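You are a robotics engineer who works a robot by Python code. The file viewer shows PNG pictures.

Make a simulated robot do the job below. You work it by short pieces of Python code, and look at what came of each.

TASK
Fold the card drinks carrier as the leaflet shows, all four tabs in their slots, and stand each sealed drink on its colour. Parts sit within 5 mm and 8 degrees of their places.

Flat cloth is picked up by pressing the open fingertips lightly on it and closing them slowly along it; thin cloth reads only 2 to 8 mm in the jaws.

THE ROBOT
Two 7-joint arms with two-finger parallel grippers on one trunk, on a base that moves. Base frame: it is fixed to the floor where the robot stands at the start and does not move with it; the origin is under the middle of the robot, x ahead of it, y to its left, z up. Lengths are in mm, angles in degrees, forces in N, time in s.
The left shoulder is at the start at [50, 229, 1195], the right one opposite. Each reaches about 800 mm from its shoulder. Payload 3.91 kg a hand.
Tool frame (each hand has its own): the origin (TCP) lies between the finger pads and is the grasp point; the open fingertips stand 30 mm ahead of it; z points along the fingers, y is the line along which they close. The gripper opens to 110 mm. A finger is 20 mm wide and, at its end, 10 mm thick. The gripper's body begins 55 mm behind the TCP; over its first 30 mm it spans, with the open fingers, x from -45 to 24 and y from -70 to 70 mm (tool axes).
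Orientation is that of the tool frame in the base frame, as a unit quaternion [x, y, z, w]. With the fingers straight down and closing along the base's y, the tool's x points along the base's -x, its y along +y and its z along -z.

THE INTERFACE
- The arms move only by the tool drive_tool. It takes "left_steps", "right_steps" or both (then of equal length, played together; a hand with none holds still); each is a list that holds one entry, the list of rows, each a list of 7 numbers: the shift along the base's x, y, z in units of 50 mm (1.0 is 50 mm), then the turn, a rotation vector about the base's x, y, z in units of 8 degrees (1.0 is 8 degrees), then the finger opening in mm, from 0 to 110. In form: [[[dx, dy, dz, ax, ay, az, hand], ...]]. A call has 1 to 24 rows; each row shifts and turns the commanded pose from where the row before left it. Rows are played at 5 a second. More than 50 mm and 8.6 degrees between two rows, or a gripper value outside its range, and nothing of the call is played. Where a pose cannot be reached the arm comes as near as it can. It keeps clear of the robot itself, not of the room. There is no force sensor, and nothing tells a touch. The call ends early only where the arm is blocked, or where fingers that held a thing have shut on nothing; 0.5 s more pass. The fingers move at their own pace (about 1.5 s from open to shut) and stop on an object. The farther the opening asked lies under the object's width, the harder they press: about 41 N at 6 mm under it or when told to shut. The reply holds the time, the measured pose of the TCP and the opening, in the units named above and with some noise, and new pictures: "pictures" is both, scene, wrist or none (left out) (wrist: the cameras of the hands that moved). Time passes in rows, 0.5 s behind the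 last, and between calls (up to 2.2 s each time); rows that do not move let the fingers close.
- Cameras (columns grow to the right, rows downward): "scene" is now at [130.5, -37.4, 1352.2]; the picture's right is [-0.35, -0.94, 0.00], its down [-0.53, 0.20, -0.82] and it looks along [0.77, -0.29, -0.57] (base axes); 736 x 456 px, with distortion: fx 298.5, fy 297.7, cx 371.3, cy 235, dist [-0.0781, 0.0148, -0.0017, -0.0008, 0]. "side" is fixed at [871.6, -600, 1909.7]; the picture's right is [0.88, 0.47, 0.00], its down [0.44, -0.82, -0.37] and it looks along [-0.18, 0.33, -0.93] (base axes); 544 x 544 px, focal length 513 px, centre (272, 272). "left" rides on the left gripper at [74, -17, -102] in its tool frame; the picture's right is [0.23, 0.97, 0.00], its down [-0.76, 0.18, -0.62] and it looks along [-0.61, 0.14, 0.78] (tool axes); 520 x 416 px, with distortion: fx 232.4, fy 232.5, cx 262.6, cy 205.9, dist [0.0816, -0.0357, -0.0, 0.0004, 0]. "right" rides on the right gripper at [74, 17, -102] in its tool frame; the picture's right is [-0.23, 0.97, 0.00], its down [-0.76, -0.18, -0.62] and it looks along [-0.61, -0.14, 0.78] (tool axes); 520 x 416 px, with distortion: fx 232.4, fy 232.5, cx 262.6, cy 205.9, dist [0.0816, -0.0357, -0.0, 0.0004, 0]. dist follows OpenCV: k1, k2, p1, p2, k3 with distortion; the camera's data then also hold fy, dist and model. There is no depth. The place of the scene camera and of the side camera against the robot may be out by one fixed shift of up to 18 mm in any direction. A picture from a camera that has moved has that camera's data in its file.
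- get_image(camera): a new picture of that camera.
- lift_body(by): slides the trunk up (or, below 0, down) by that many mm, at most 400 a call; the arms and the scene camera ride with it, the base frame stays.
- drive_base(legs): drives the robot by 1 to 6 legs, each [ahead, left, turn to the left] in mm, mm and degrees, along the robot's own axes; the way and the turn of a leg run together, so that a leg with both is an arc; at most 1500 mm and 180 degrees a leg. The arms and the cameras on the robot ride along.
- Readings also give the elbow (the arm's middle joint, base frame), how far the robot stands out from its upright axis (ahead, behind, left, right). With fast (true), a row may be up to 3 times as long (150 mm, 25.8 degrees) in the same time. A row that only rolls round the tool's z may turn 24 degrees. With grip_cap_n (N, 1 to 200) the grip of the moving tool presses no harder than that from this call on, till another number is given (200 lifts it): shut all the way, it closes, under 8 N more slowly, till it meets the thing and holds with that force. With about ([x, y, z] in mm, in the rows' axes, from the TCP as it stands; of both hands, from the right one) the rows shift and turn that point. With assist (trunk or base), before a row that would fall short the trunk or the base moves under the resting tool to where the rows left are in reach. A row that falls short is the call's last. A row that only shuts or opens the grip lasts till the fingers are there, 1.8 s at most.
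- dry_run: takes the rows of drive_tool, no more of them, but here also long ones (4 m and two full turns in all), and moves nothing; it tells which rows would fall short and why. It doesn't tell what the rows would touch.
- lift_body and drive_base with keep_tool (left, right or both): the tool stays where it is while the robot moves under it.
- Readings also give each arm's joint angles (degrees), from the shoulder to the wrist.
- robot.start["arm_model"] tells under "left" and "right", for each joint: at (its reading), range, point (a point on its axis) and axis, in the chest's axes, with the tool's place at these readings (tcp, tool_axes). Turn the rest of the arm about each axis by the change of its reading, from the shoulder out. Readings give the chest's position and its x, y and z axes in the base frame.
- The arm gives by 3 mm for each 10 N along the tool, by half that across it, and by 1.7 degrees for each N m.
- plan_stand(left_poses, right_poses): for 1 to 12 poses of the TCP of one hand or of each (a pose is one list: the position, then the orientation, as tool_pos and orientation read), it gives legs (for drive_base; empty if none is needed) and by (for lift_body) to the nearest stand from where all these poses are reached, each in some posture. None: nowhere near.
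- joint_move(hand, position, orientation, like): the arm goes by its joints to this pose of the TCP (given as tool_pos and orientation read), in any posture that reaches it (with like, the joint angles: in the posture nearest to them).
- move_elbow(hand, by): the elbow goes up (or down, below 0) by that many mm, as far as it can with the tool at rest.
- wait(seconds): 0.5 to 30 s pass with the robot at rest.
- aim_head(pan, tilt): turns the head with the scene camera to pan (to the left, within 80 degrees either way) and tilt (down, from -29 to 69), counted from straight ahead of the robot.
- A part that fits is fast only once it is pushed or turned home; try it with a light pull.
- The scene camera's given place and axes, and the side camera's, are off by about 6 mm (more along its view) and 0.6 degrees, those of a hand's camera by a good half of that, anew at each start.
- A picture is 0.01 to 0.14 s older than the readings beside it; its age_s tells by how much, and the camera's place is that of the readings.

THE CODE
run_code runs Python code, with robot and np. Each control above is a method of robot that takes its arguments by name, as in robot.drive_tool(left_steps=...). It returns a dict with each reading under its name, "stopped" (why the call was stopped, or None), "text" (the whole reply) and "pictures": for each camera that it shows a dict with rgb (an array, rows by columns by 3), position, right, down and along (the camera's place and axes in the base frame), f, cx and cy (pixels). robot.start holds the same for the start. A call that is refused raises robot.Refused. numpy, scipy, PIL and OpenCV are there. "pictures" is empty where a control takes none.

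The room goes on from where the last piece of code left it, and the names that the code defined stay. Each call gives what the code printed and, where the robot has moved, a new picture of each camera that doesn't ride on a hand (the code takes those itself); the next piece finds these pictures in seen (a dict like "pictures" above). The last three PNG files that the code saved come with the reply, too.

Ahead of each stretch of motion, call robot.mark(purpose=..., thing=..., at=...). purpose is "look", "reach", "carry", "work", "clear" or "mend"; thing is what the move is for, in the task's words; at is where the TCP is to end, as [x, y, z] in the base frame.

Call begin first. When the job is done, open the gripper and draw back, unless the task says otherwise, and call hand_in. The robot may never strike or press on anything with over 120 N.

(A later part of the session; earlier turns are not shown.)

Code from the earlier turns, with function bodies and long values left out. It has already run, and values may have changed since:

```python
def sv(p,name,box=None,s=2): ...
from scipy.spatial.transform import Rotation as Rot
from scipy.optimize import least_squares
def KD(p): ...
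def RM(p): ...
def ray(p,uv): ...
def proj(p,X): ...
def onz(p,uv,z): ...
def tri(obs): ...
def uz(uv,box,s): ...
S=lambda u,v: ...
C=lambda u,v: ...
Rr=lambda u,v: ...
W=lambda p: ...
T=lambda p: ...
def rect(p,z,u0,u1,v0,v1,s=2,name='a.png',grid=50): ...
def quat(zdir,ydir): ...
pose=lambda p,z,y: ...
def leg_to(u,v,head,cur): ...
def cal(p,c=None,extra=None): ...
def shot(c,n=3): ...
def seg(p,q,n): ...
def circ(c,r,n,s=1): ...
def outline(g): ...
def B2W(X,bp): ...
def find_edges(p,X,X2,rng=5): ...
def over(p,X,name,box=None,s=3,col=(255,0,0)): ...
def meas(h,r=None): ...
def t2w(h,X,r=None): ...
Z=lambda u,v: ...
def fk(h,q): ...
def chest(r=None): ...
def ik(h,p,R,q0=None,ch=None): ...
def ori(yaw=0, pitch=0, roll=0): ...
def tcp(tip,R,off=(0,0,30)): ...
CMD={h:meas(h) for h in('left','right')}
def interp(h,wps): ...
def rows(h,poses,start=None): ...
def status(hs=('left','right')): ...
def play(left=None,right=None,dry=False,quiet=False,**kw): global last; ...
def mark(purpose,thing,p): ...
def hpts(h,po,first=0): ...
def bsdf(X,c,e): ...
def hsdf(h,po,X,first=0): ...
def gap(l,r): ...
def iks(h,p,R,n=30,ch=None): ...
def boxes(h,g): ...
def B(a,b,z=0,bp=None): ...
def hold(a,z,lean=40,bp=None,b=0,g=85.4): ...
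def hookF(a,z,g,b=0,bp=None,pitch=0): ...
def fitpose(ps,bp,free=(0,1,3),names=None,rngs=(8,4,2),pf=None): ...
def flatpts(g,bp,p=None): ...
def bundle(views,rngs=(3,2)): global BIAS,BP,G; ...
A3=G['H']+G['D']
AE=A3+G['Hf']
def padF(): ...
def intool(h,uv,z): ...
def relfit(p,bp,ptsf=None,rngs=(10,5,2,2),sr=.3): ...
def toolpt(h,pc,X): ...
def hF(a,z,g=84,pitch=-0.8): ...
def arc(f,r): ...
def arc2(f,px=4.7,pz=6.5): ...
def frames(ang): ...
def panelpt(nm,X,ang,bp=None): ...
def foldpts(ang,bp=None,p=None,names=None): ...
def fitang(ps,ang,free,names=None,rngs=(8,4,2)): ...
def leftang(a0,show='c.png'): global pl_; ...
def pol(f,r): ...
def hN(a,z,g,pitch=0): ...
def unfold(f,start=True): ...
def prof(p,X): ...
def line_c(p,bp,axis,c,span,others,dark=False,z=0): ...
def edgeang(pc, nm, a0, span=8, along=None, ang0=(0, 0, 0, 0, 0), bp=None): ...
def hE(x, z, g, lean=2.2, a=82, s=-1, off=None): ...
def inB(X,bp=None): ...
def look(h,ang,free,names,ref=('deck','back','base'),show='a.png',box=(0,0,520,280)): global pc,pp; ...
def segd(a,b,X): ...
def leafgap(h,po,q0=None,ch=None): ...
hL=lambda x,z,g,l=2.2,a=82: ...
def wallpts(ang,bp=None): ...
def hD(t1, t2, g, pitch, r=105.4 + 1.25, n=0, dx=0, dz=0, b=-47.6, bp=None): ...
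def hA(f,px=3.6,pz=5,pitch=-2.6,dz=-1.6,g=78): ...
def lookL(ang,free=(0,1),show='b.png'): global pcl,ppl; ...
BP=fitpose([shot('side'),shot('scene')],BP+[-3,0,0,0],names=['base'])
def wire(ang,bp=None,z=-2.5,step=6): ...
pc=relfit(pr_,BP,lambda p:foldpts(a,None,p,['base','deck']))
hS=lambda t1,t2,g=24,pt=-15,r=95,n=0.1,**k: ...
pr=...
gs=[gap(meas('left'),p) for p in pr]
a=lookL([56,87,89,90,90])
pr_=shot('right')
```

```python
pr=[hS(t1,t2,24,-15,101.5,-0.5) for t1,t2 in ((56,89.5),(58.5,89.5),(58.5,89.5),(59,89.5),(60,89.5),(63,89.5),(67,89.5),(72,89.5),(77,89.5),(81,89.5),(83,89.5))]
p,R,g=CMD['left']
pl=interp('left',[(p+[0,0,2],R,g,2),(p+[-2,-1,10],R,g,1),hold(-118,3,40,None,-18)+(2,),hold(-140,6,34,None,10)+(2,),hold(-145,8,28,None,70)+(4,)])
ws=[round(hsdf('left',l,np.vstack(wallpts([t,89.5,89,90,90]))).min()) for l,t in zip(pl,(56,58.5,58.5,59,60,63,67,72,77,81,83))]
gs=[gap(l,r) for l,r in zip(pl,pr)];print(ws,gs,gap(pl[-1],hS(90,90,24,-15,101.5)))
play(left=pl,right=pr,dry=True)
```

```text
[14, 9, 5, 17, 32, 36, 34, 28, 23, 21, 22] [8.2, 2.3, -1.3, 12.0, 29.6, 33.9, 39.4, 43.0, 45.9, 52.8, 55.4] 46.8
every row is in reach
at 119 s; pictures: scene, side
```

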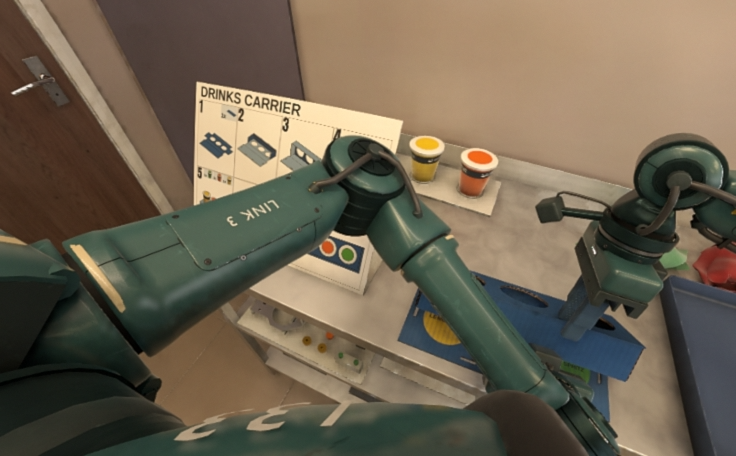

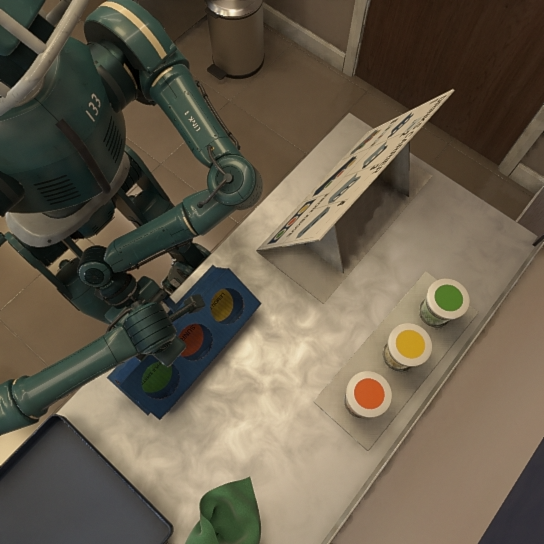

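```python
pr=[hS(t1,t2,24,-15,101.5,-0.5) for t1,t2 in ((55,90),(56,90),(56,90),(57,90),(60,89.5),(63.5,89.5),(68,89.5),(73,89.5),(77,89.5),(80.5,89.5),(82,89.5))]
gs=[gap(l,r) for l,r in zip(pl,pr)];print(gs);assert min(gs)>1
mark('work','back wall of the carrier',pr[-1][0])
play(left=pl,right=pr)
sd=shot('side');sc=shot('scene');ppl=shot('left');pr_=shot('right')
sv(ppl,'a.png',(0,0,520,260),3);sv(pr_,'b.png',(0,0,520,280),3);sv(sd,'c.png',(95,250,265,430),6)
```

```text
[9.3, 6.4, 2.7, 15.1, 29.6, 33.2, 38.5, 41.8, 45.9, 53.3, 56.9]
left tcp [ 565.8 -241.8  900.7] err [ 0.5  1.6 -0.1] rot [ 0.2 -0.1  0.3] g 86.4 q [  80    3 -112  126 -134   95  -52] elb [ 630.    5. 1138.]
right tcp [ 617.2 -362.   966.8] err [-1.  -1.8  4.4] rot [-0.3 -0.1  0.1] g 24.2 q [ 74  43 -81 120 -87  97 -13] elb [ 583. -649. 1131.]
at 121 s; pictures: scene, side, a.png, b.png, c.png
```

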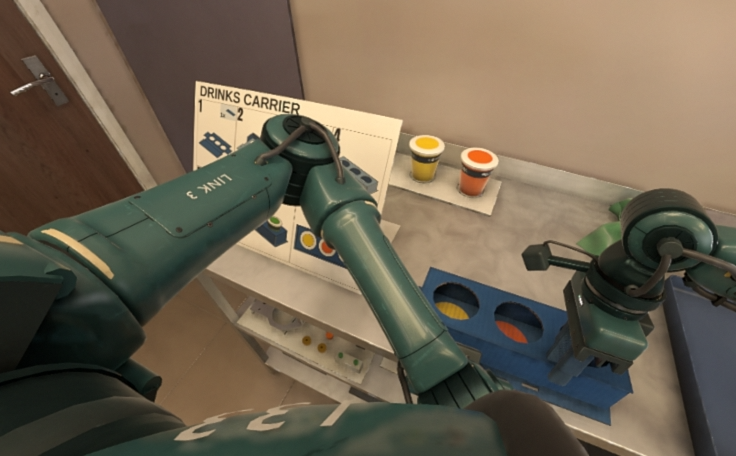

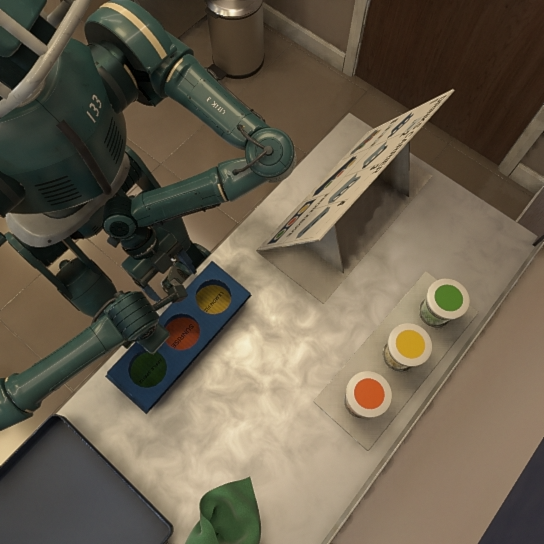

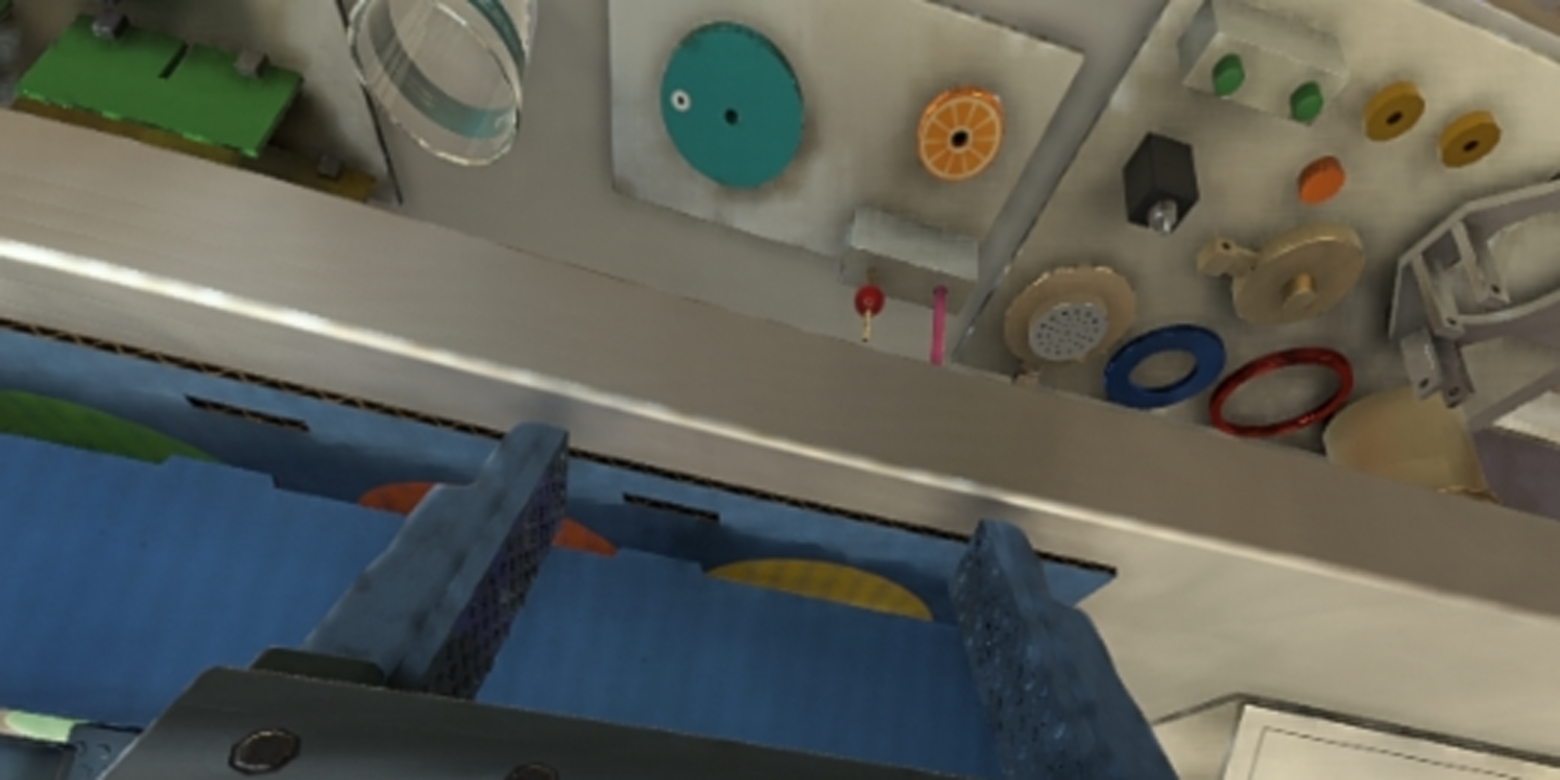

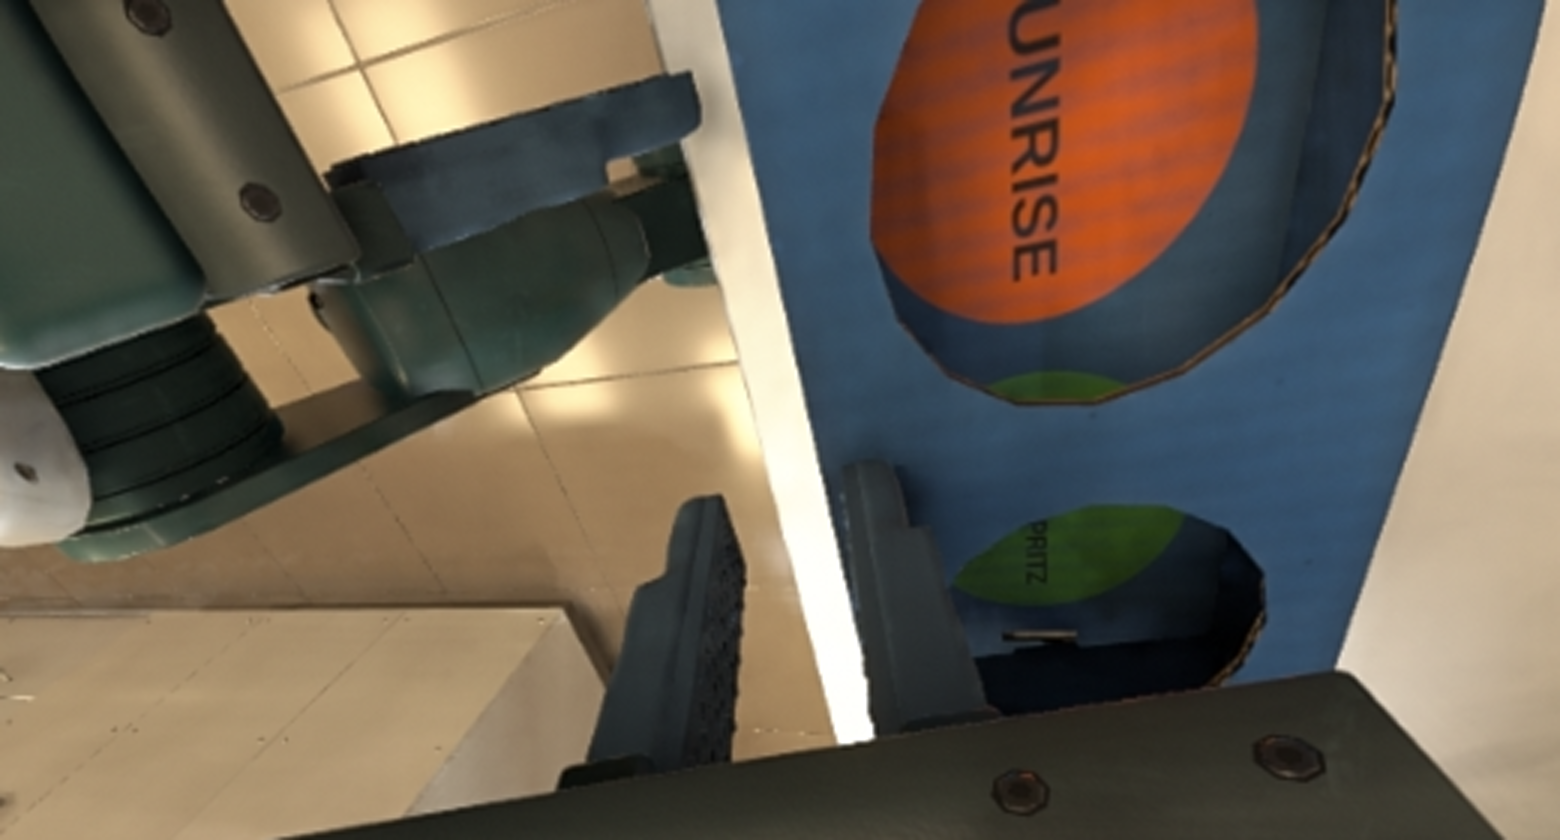

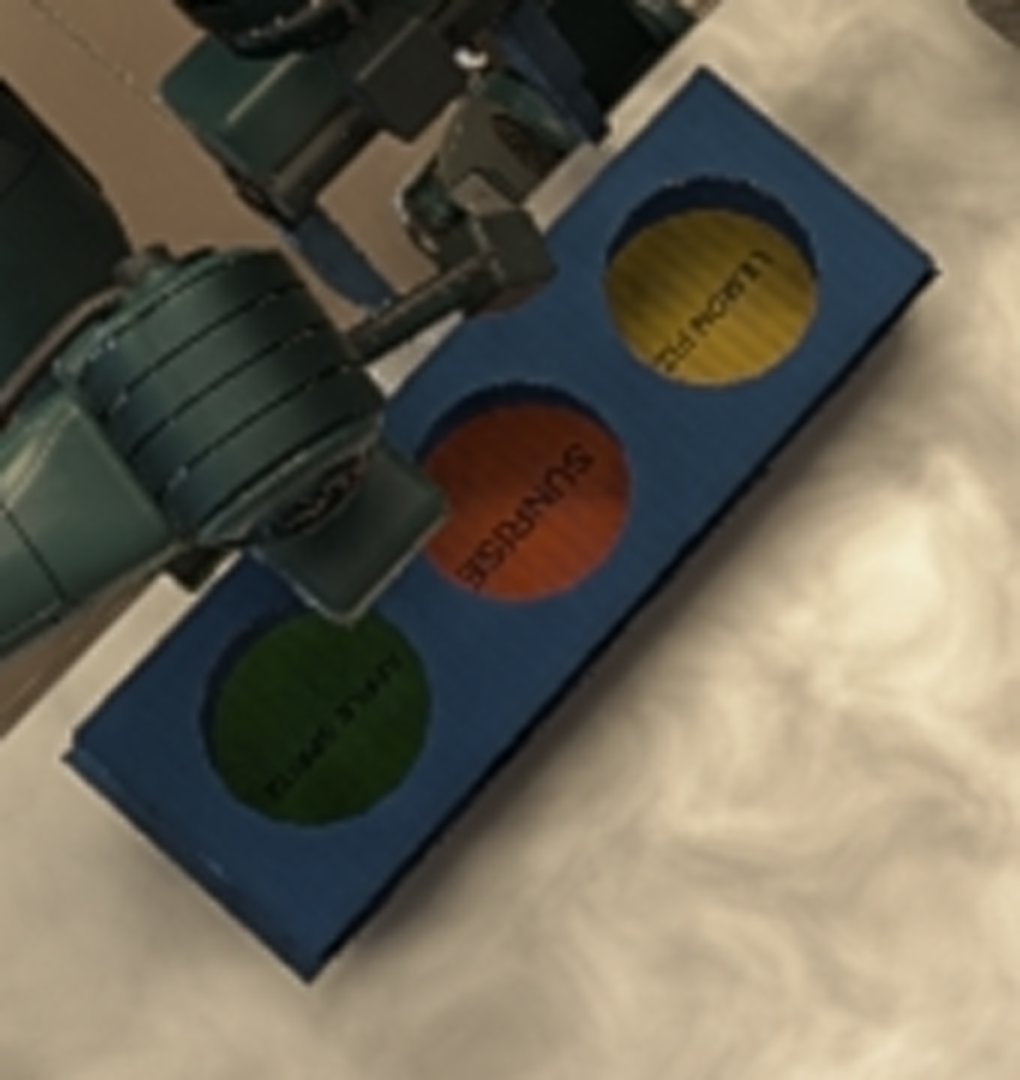

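```python
L3=lambda u,v:uz((u,v),(0,0),3);S6=lambda u,v:uz((u,v),(95,250),6)
def ptfit(obs,ang,bp,free=(0,1)):
    ps=[];[ps.append(o[0]) for o in obs if not any(o[0] is q for q in ps)];free=list(free);nf=len(free)
    def un(x):
        b=np.array(bp,float);b[[0,1,3]]=x[:3];a=np.array(ang,float);a[free]=x[3:3+nf];return b,a,x[3+nf:].reshape(-1,6)
    def f(x):
        b,a,ex=un(x);cs=[cal(p,extra=e) for p,e in zip(ps,ex)]
        o=[(proj(cs[[p is q for q in ps].index(True)],W(panelpt(nm,[X],a,b)))[0]-uv)/.4 for p,nm,X,uv in obs]
        return np.concatenate(o+[e/np.array([1,1,2,.05,.05,.1] if p['cam']=='side' else [2,2,2,.2,.2,.2]) for p,e in zip(ps,ex)])
    s=least_squares(f,np.concatenate([np.array(bp)[[0,1,3]],np.array(ang,float)[free],np.zeros(6*len(ps))]),loss='soft_l1')
    b,a,ex=un(s.x);print(b,a,'sd',np.sqrt(np.diag(np.linalg.inv(s.jac.T@s.jac)))[:3+nf],'res',np.abs(s.fun[:2*len(obs)]*.4).reshape(-1,2).max(1));return b,a,[cal(p,extra=e) for p,e in zip(ps,ex)]
def baseobs(p): return [(p,'base',X,L3(*uv)) for X,uv in (((-107.5,-59.7,0),(186,396)),((-107.5,-35.5,0),(303,421)),((-102.8,-59.7,0),(194,407)),((-102.8,-35.5,0),(308,431)),((-107.5,35.5,0),(622,493)),((-107.5,59.7,0),(718,514)),((-102.8,35.5,0),(622,502)),((-102.8,59.7,0),(717,522)),((-117.4,162.2,0),(1115,574)))]
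obs=baseobs(ppl)+[(ppl,'front',X,L3(*uv)) for X,uv in (((AE+2.5,-57.6,-2.5),(172,455)),((AE+2.5,-37.6,-2.5),(273,475)),((AE+2.5,37.6,-2.5),(622,548)),((AE+2.5,57.6,-2.5),(700,563)))]
obs+=[(sd,nm,X,S6(*uv)) for nm,X,uv in (('deck',(A3+1,151,-2.5),(703,66)),('deck',(54,151,-2.5),(930,258)),('deck',(54,-151,-2.5),(312,962)),('deck',(A3+1,-151,-2.5),(76,738)),('base',(-117.4,-162.2,0),(62,757)),('base',(0,-162.2,-1),(309,984)),('base',(0,162.2,-1),(940,273)))]
b,a,cs=ptfit(obs,[80,90,89,90,90],BP)
print('tab',inB(panelpt('front',[[AE+2.5,0,-1.25]],a,b),b),'end tab',inB(panelpt('endR',[[107.7,-206,-1.25]],a,b),b))
over(cs[0],wire(a,b),'a.png',(0,80,420,260),3);over(cal(sc),wire(a,b),'b.png',(410,250,650,440),5)
BP=b;pc=relfit(pr_,BP,lambda p:foldpts(a,None,p,['deck']));over(pc,np.vstack([wire(a),foldpts(a,None,pc,['deck','base'])[0]]),'c.png',(200,0,520,280),4)
print(inB(toolpt('right',pc,[[0,12,33],[0,20,33]])))
```

```text
[ 713.6 -310.8  861.6    1.5] [79.4 92.  89.  90.  90. ] sd [1.3 1.3 0.2 0.4 0.4] res [1.3 0.1 0.4 1.3 0.4 0.4 0.1 0.1 0.7 0.2 0.4 1.1 0.2 0.4 1.3 1.1 1.1 0.4 0.2 0.2]
tab [[-103.4    0.    13.4]] end tab [[ -50.3 -150.2    5.5]]
rel [1.85, -0.76, -0.64, 0.01, 0.02, 0.01] 1 0.02
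[[-92.8 -48.8  67.8]
 [-85.  -48.7  65.8]]
at 121 s; pictures: a.png, b.png, c.png
```

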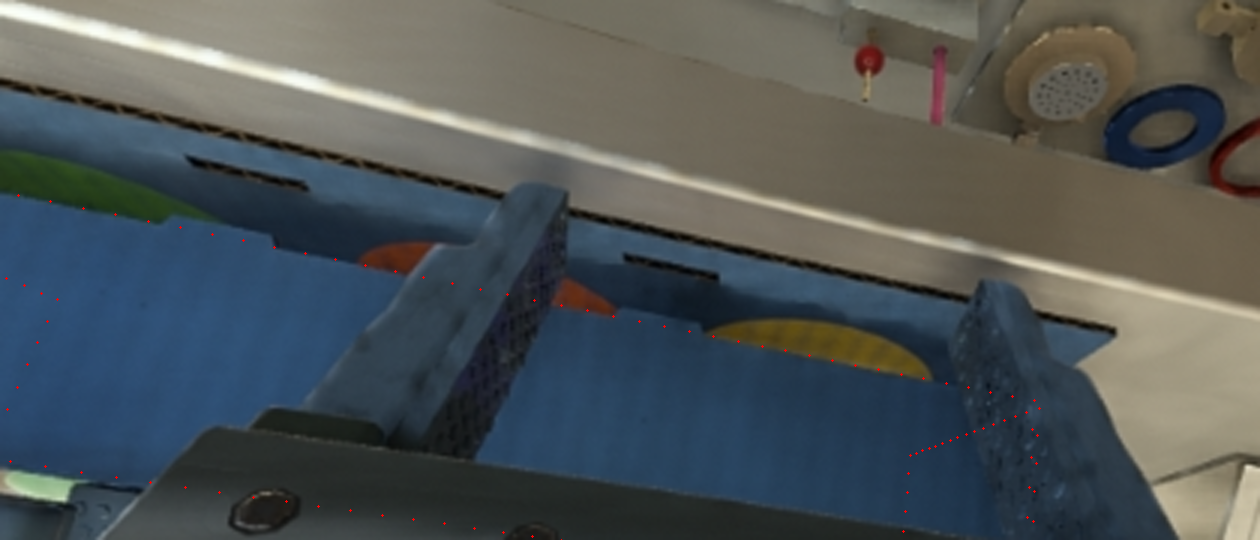

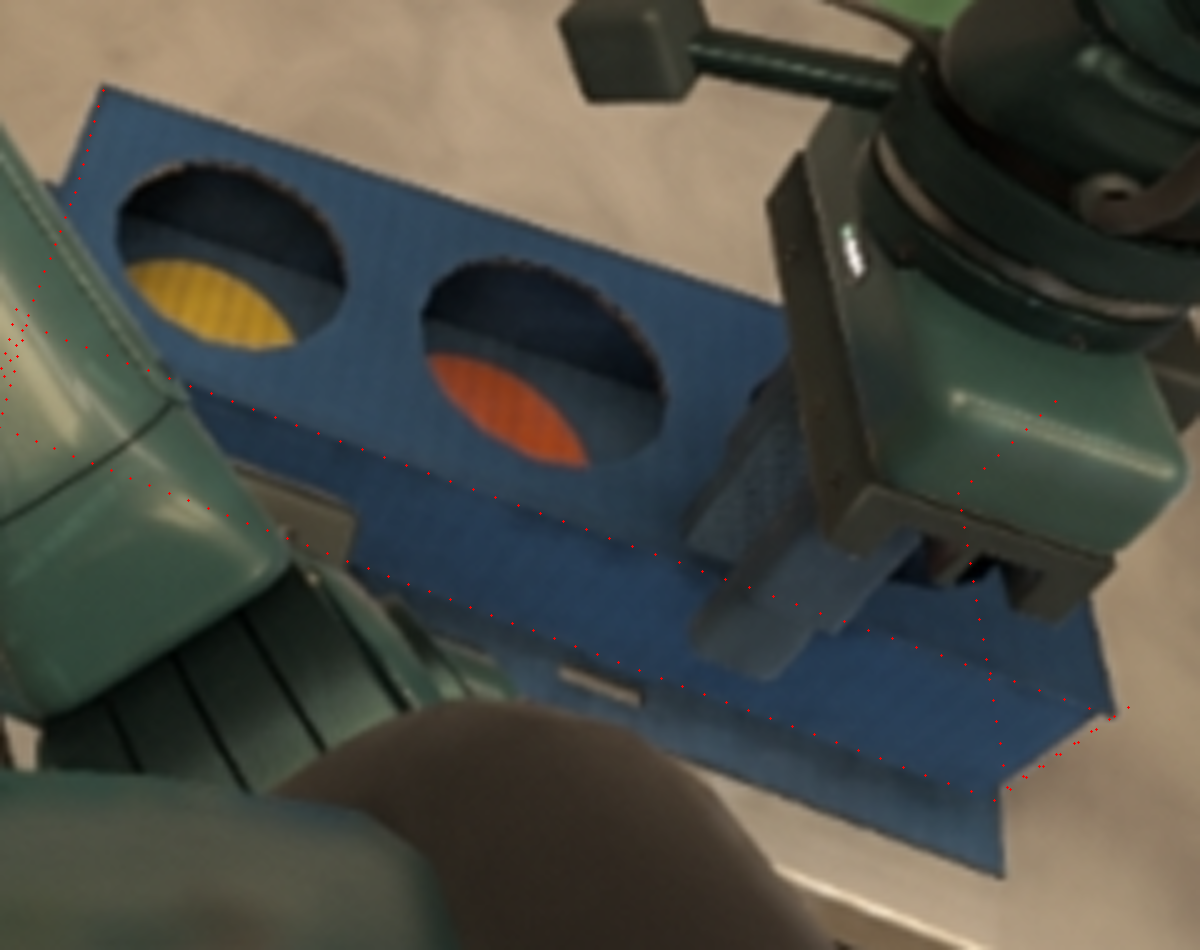

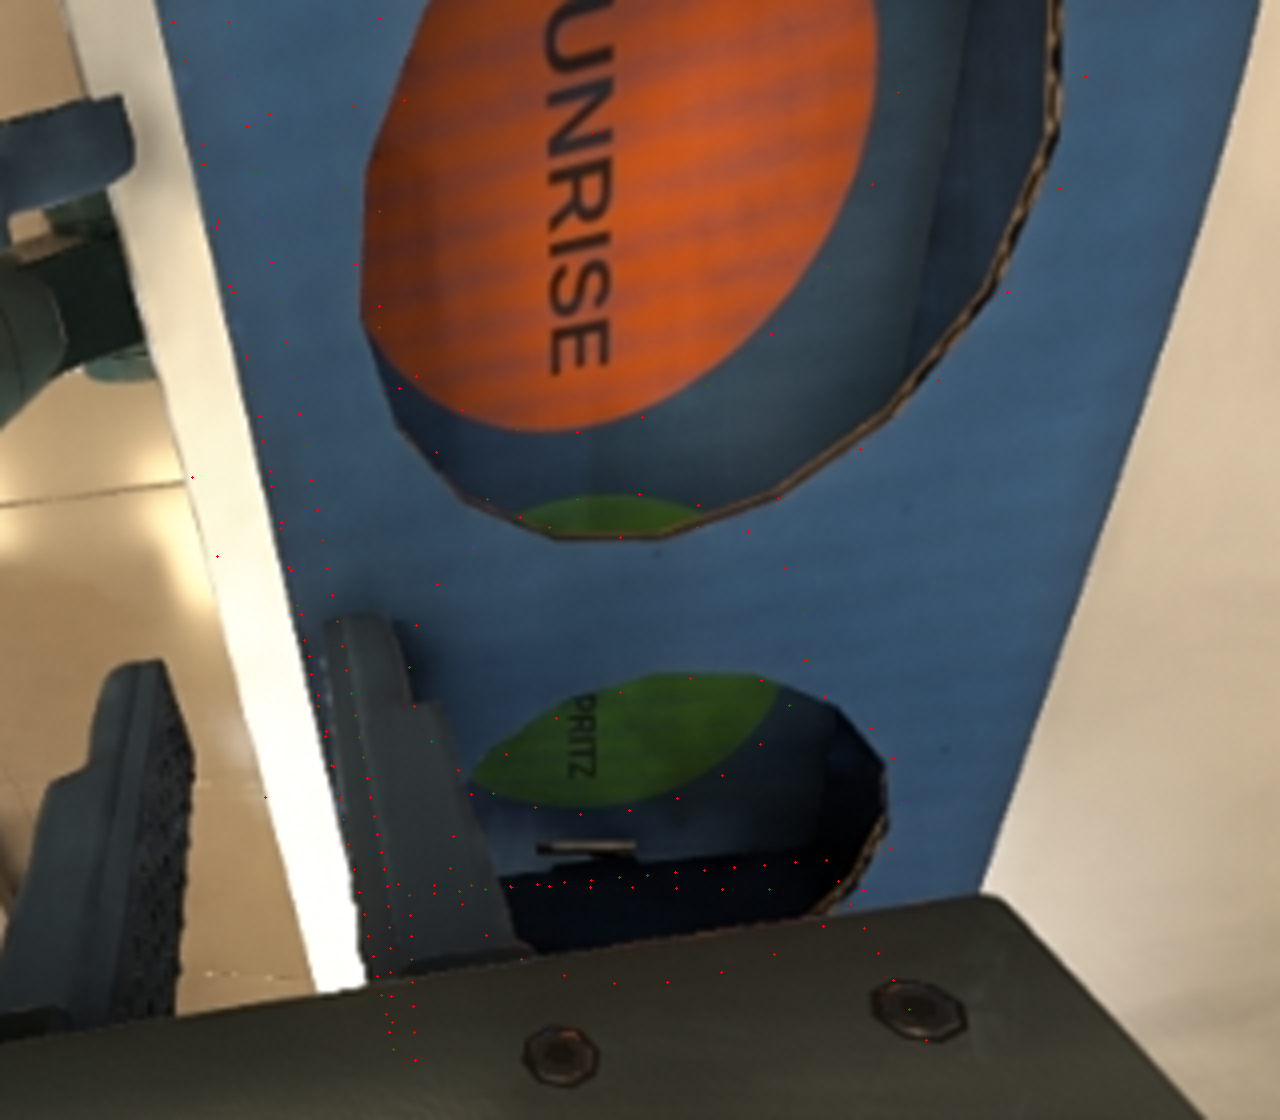

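```python
def dB(h,da,db,dz,g=None,base=None):
    p,R,g0=base or CMD[h];return (p+Rot.from_euler('z',BP[3],degrees=True).apply([da,db,dz]),R,g0 if g is None else g)
pr=interp('right',[dB('right',-8.5,0,-10.5)+(4,)])
mark('work','tabs of the carrier',pr[-1][0])
play(right=pr)
ppl0=ppl;ppl=shot('left');pr_=shot('right');sc=shot('scene')
sv(ppl,'a.png',(30,110,270,200),6);sv(pr_,'b.png',(300,150,440,250),8);sv(sc,'c.png',(490,350,640,440),8)
```

```text
right tcp [ 608.7 -362.7  953.6] err [-1.  -2.2  1.7] rot [-0.2 -0.2  0.1] g 23.9 q [ 72  44 -82 121 -88  96 -12] elb [ 579. -651. 1127.]
at 122 s; pictures: scene, side, a.png, b.png, c.png
```

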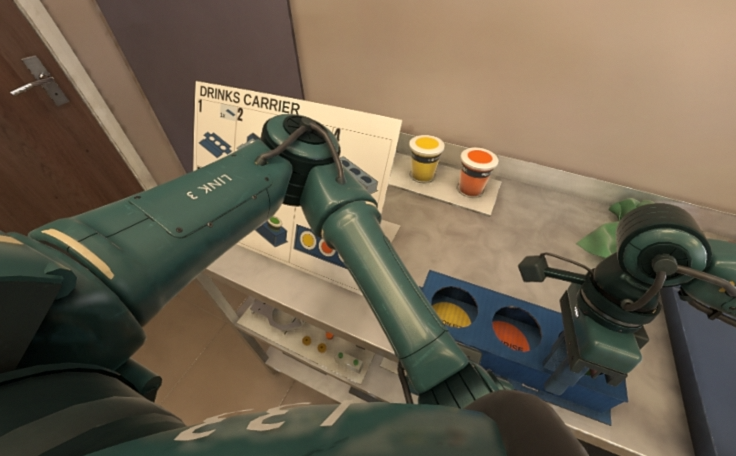

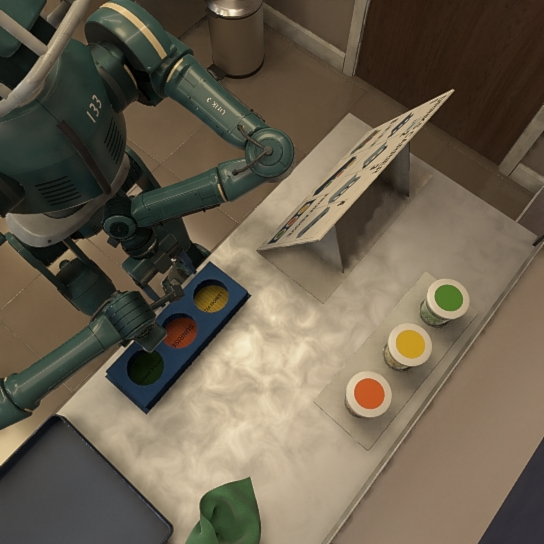

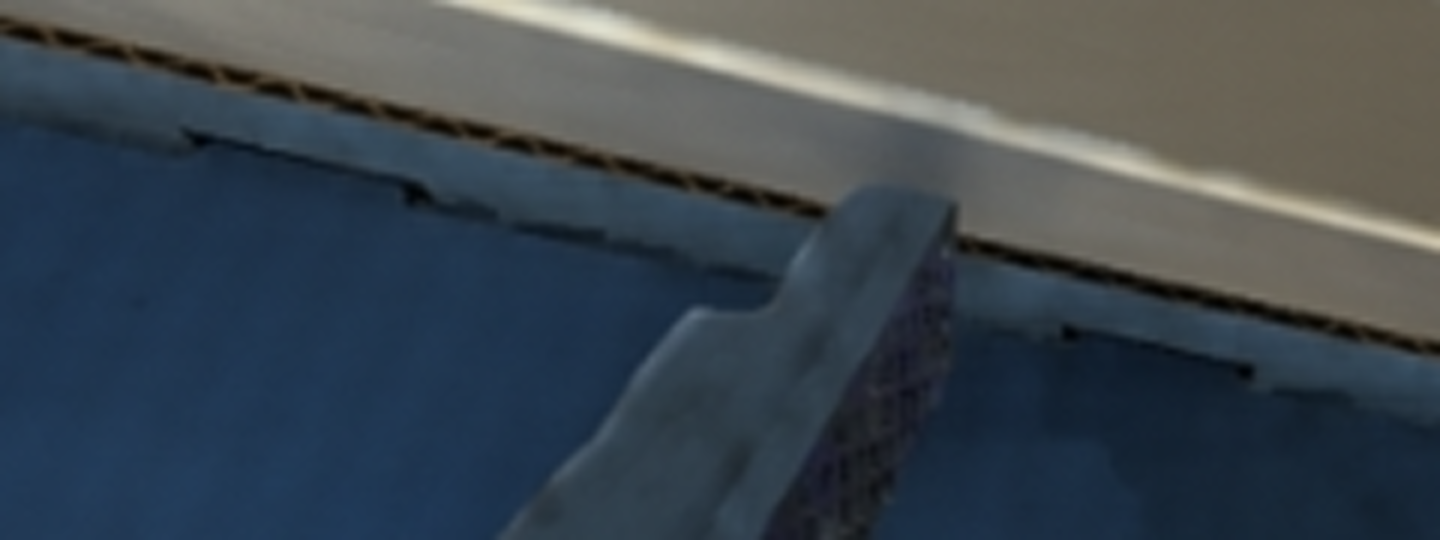

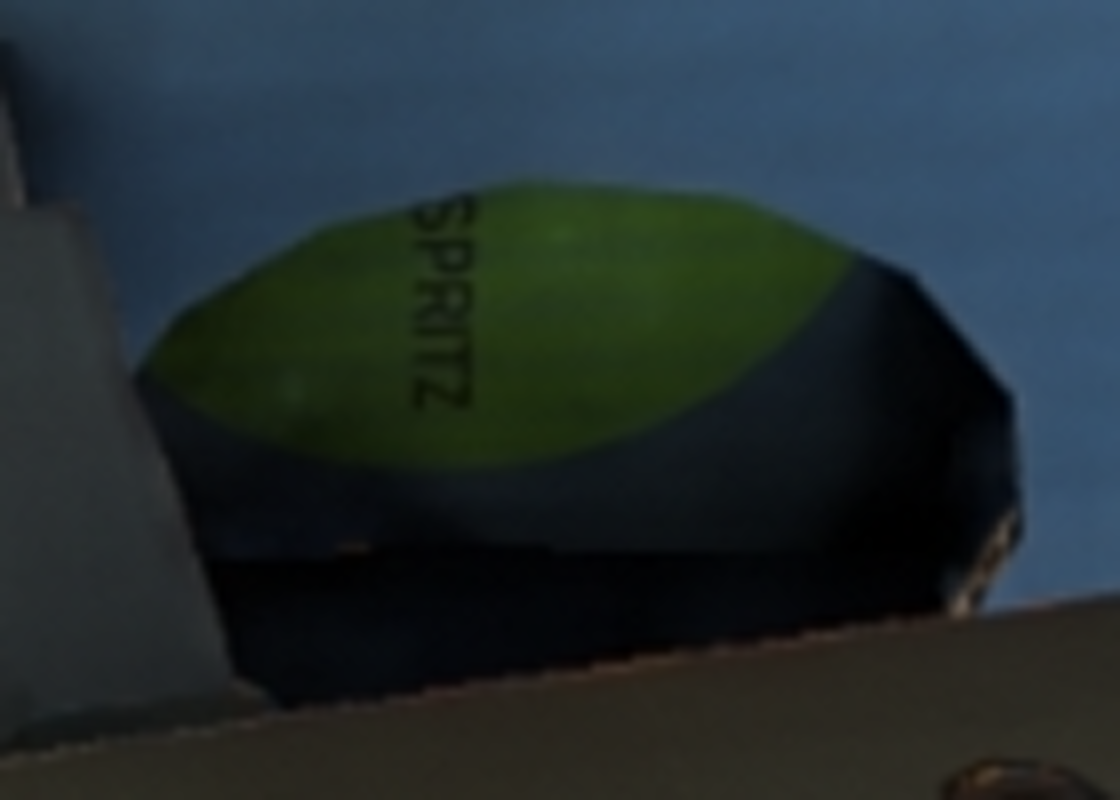

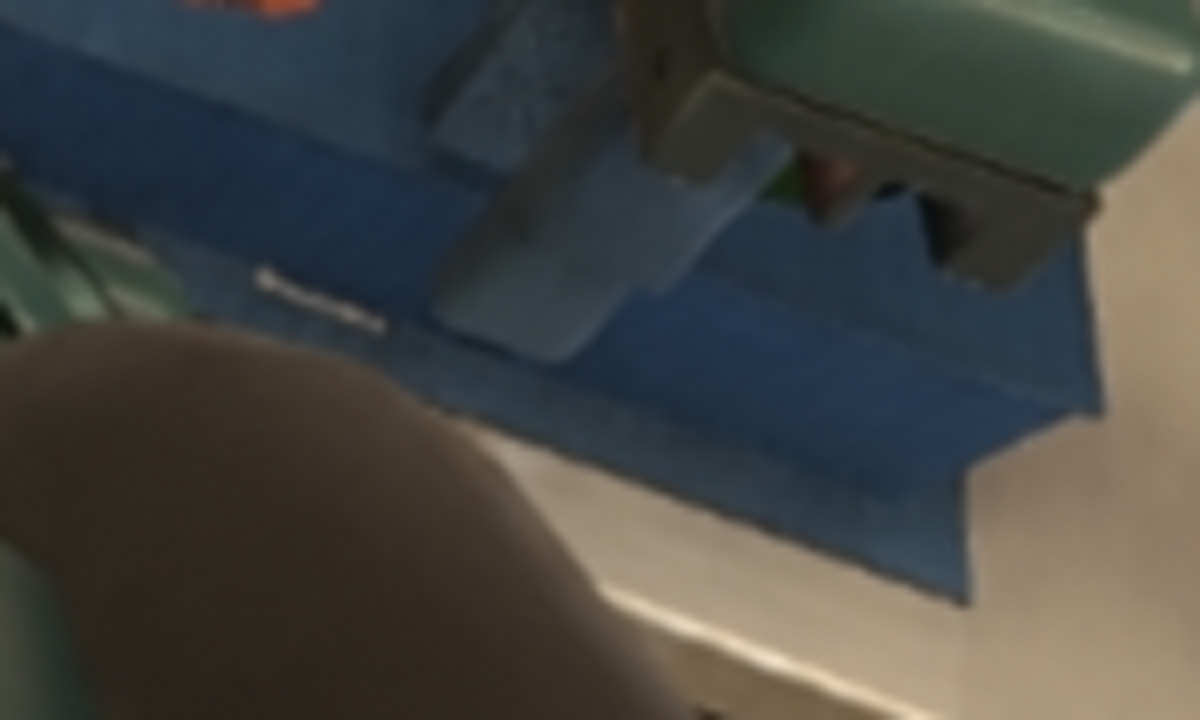

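```python
pr=interp('right',[dB('right',-0.8,0,-6.5)+(3,)])
mark('work','tabs of the carrier',pr[-1][0])
play(right=pr)
def gam(p,g=.55): return (255*(p['rgb']/255.)**g).astype('u1')
ppl1=ppl;ppl=shot('left');pr_=shot('right');sc=shot('scene')
sv(gam(ppl),'a.png',(0,100,380,260),4);sv(gam(pr_,.45),'b.png',(300,150,440,250),8);sv(sc,'c.png',(490,350,640,440),8)
```

```text
right tcp [ 607.5 -361.7  951.1] err [-1.4 -1.2  5.7] rot [-0.3 -0.3  0. ] g 23.6 q [ 72  44 -82 121 -89  96 -12] elb [ 579. -655. 1123.]
at 123 s; pictures: scene, side, a.png, b.png, c.png
```

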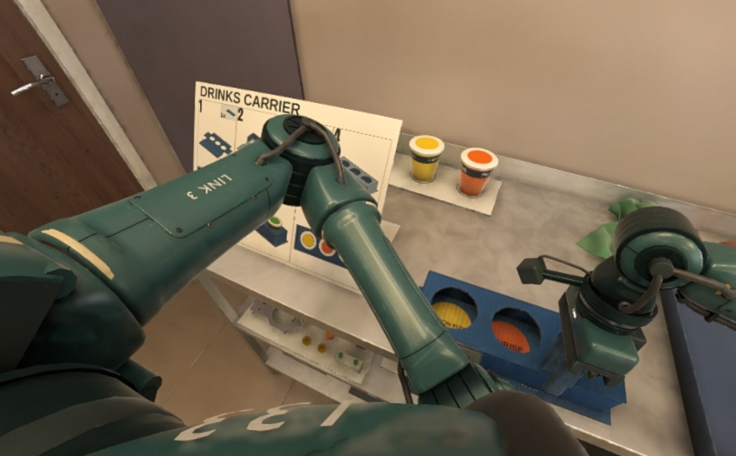

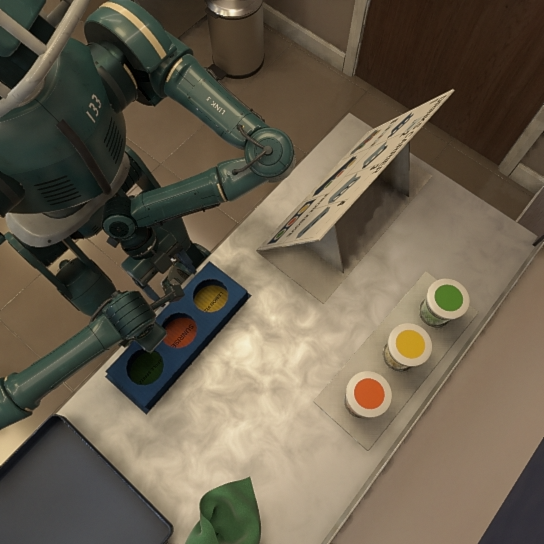

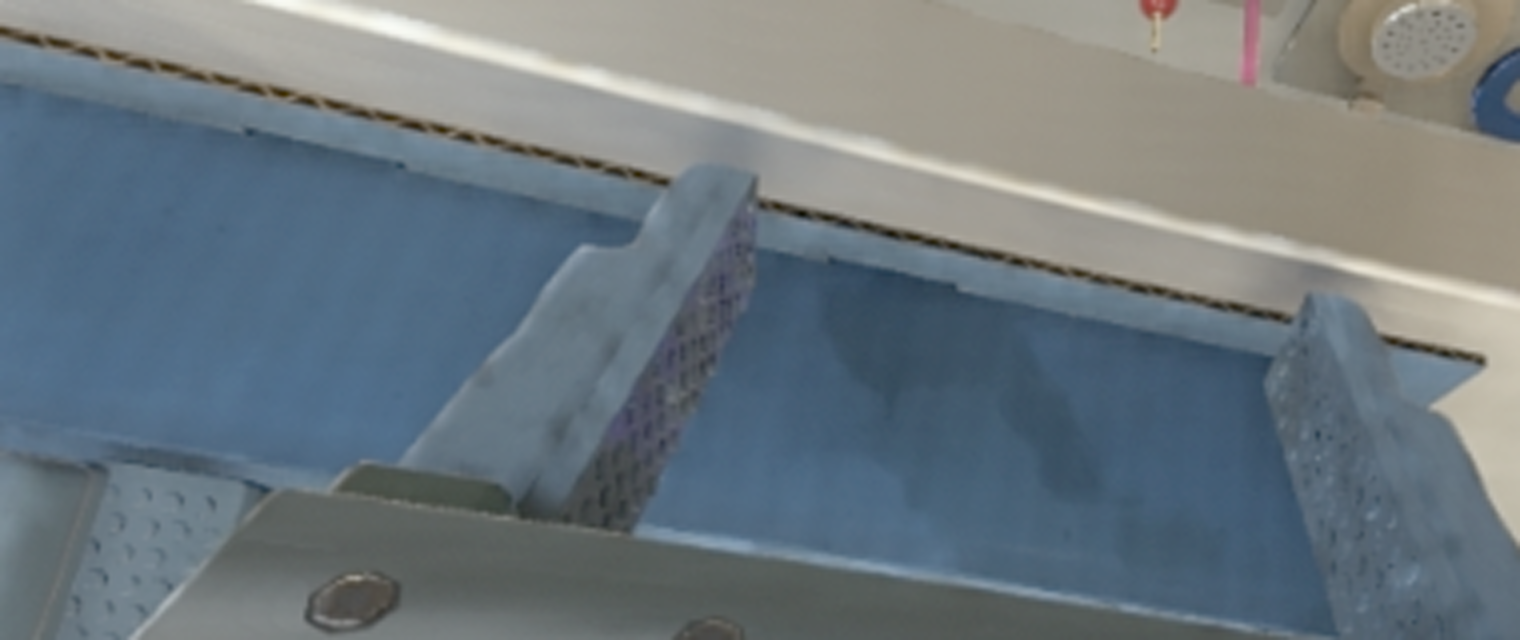

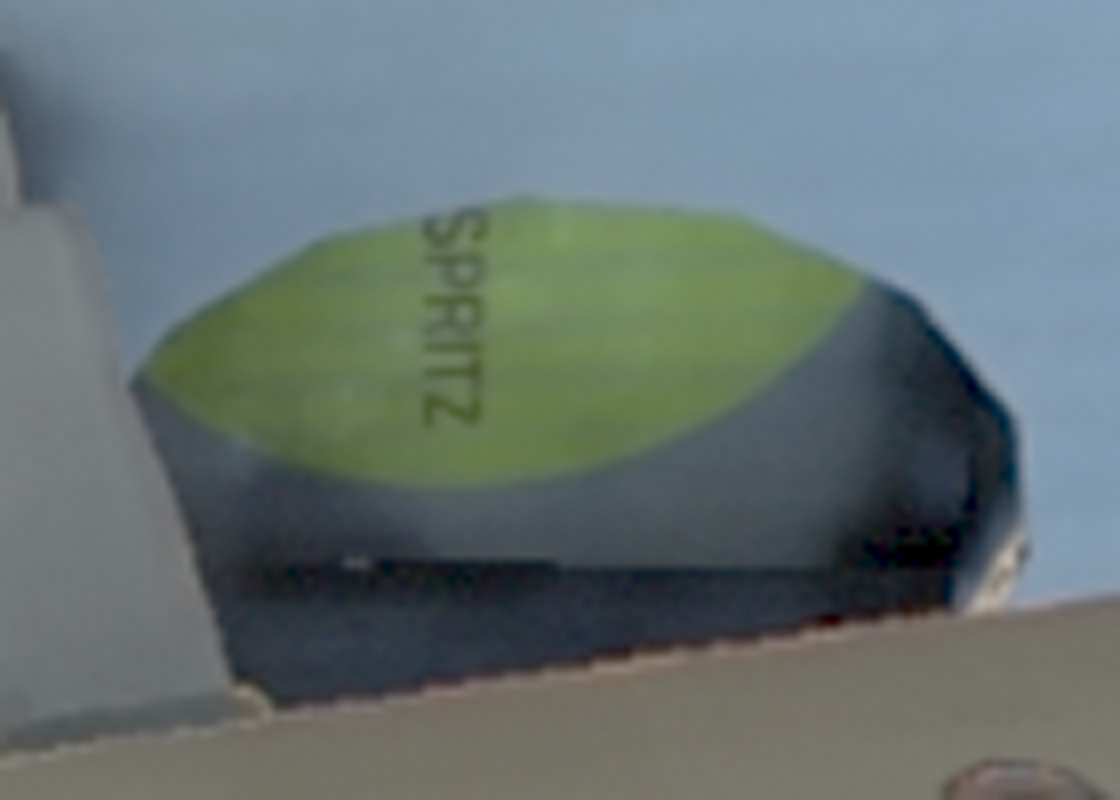

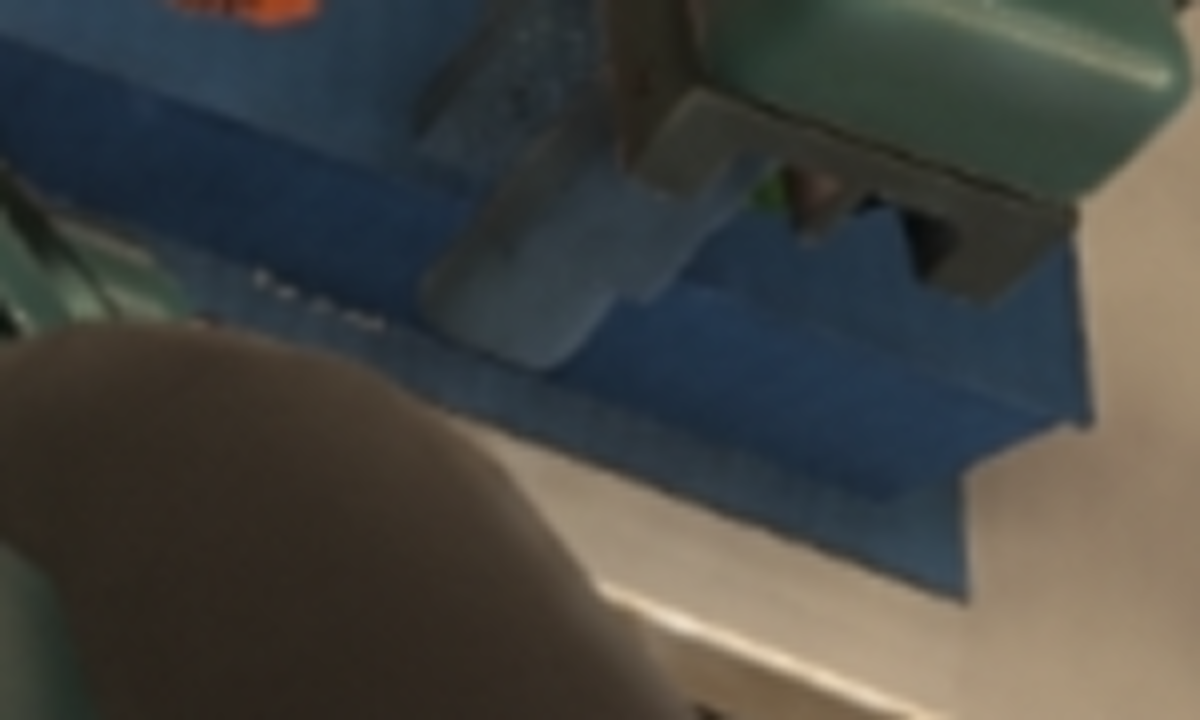

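```python
last=robot.wait(seconds=3)
PRESS=CMD['right']
pr=interp('right',[dB('right',0,0,5.5)+(2,),dB('right',1,0,10.5)+(2,)])
mark('clear','tabs of the carrier',pr[-1][0])
play(right=pr)
ppl2=ppl;ppl=shot('left');pr_=shot('right');sc=shot('scene')
sv(gam(ppl),'a.png',(0,100,380,260),4);sv(gam(pr_,.45),'b.png',(300,150,440,250),8);sv(sc,'c.png',(490,350,640,440),8)
```

```text
right tcp [ 610.  -360.8  955.6] err [ 0.1 -0.4 -0.3] rot [-0.2 -0.4  0. ] g 24.2 q [ 72  44 -81 121 -88  96 -12] elb [ 581. -651. 1126.]
at 128 s; pictures: scene, side, a.png, b.png, c.png
```

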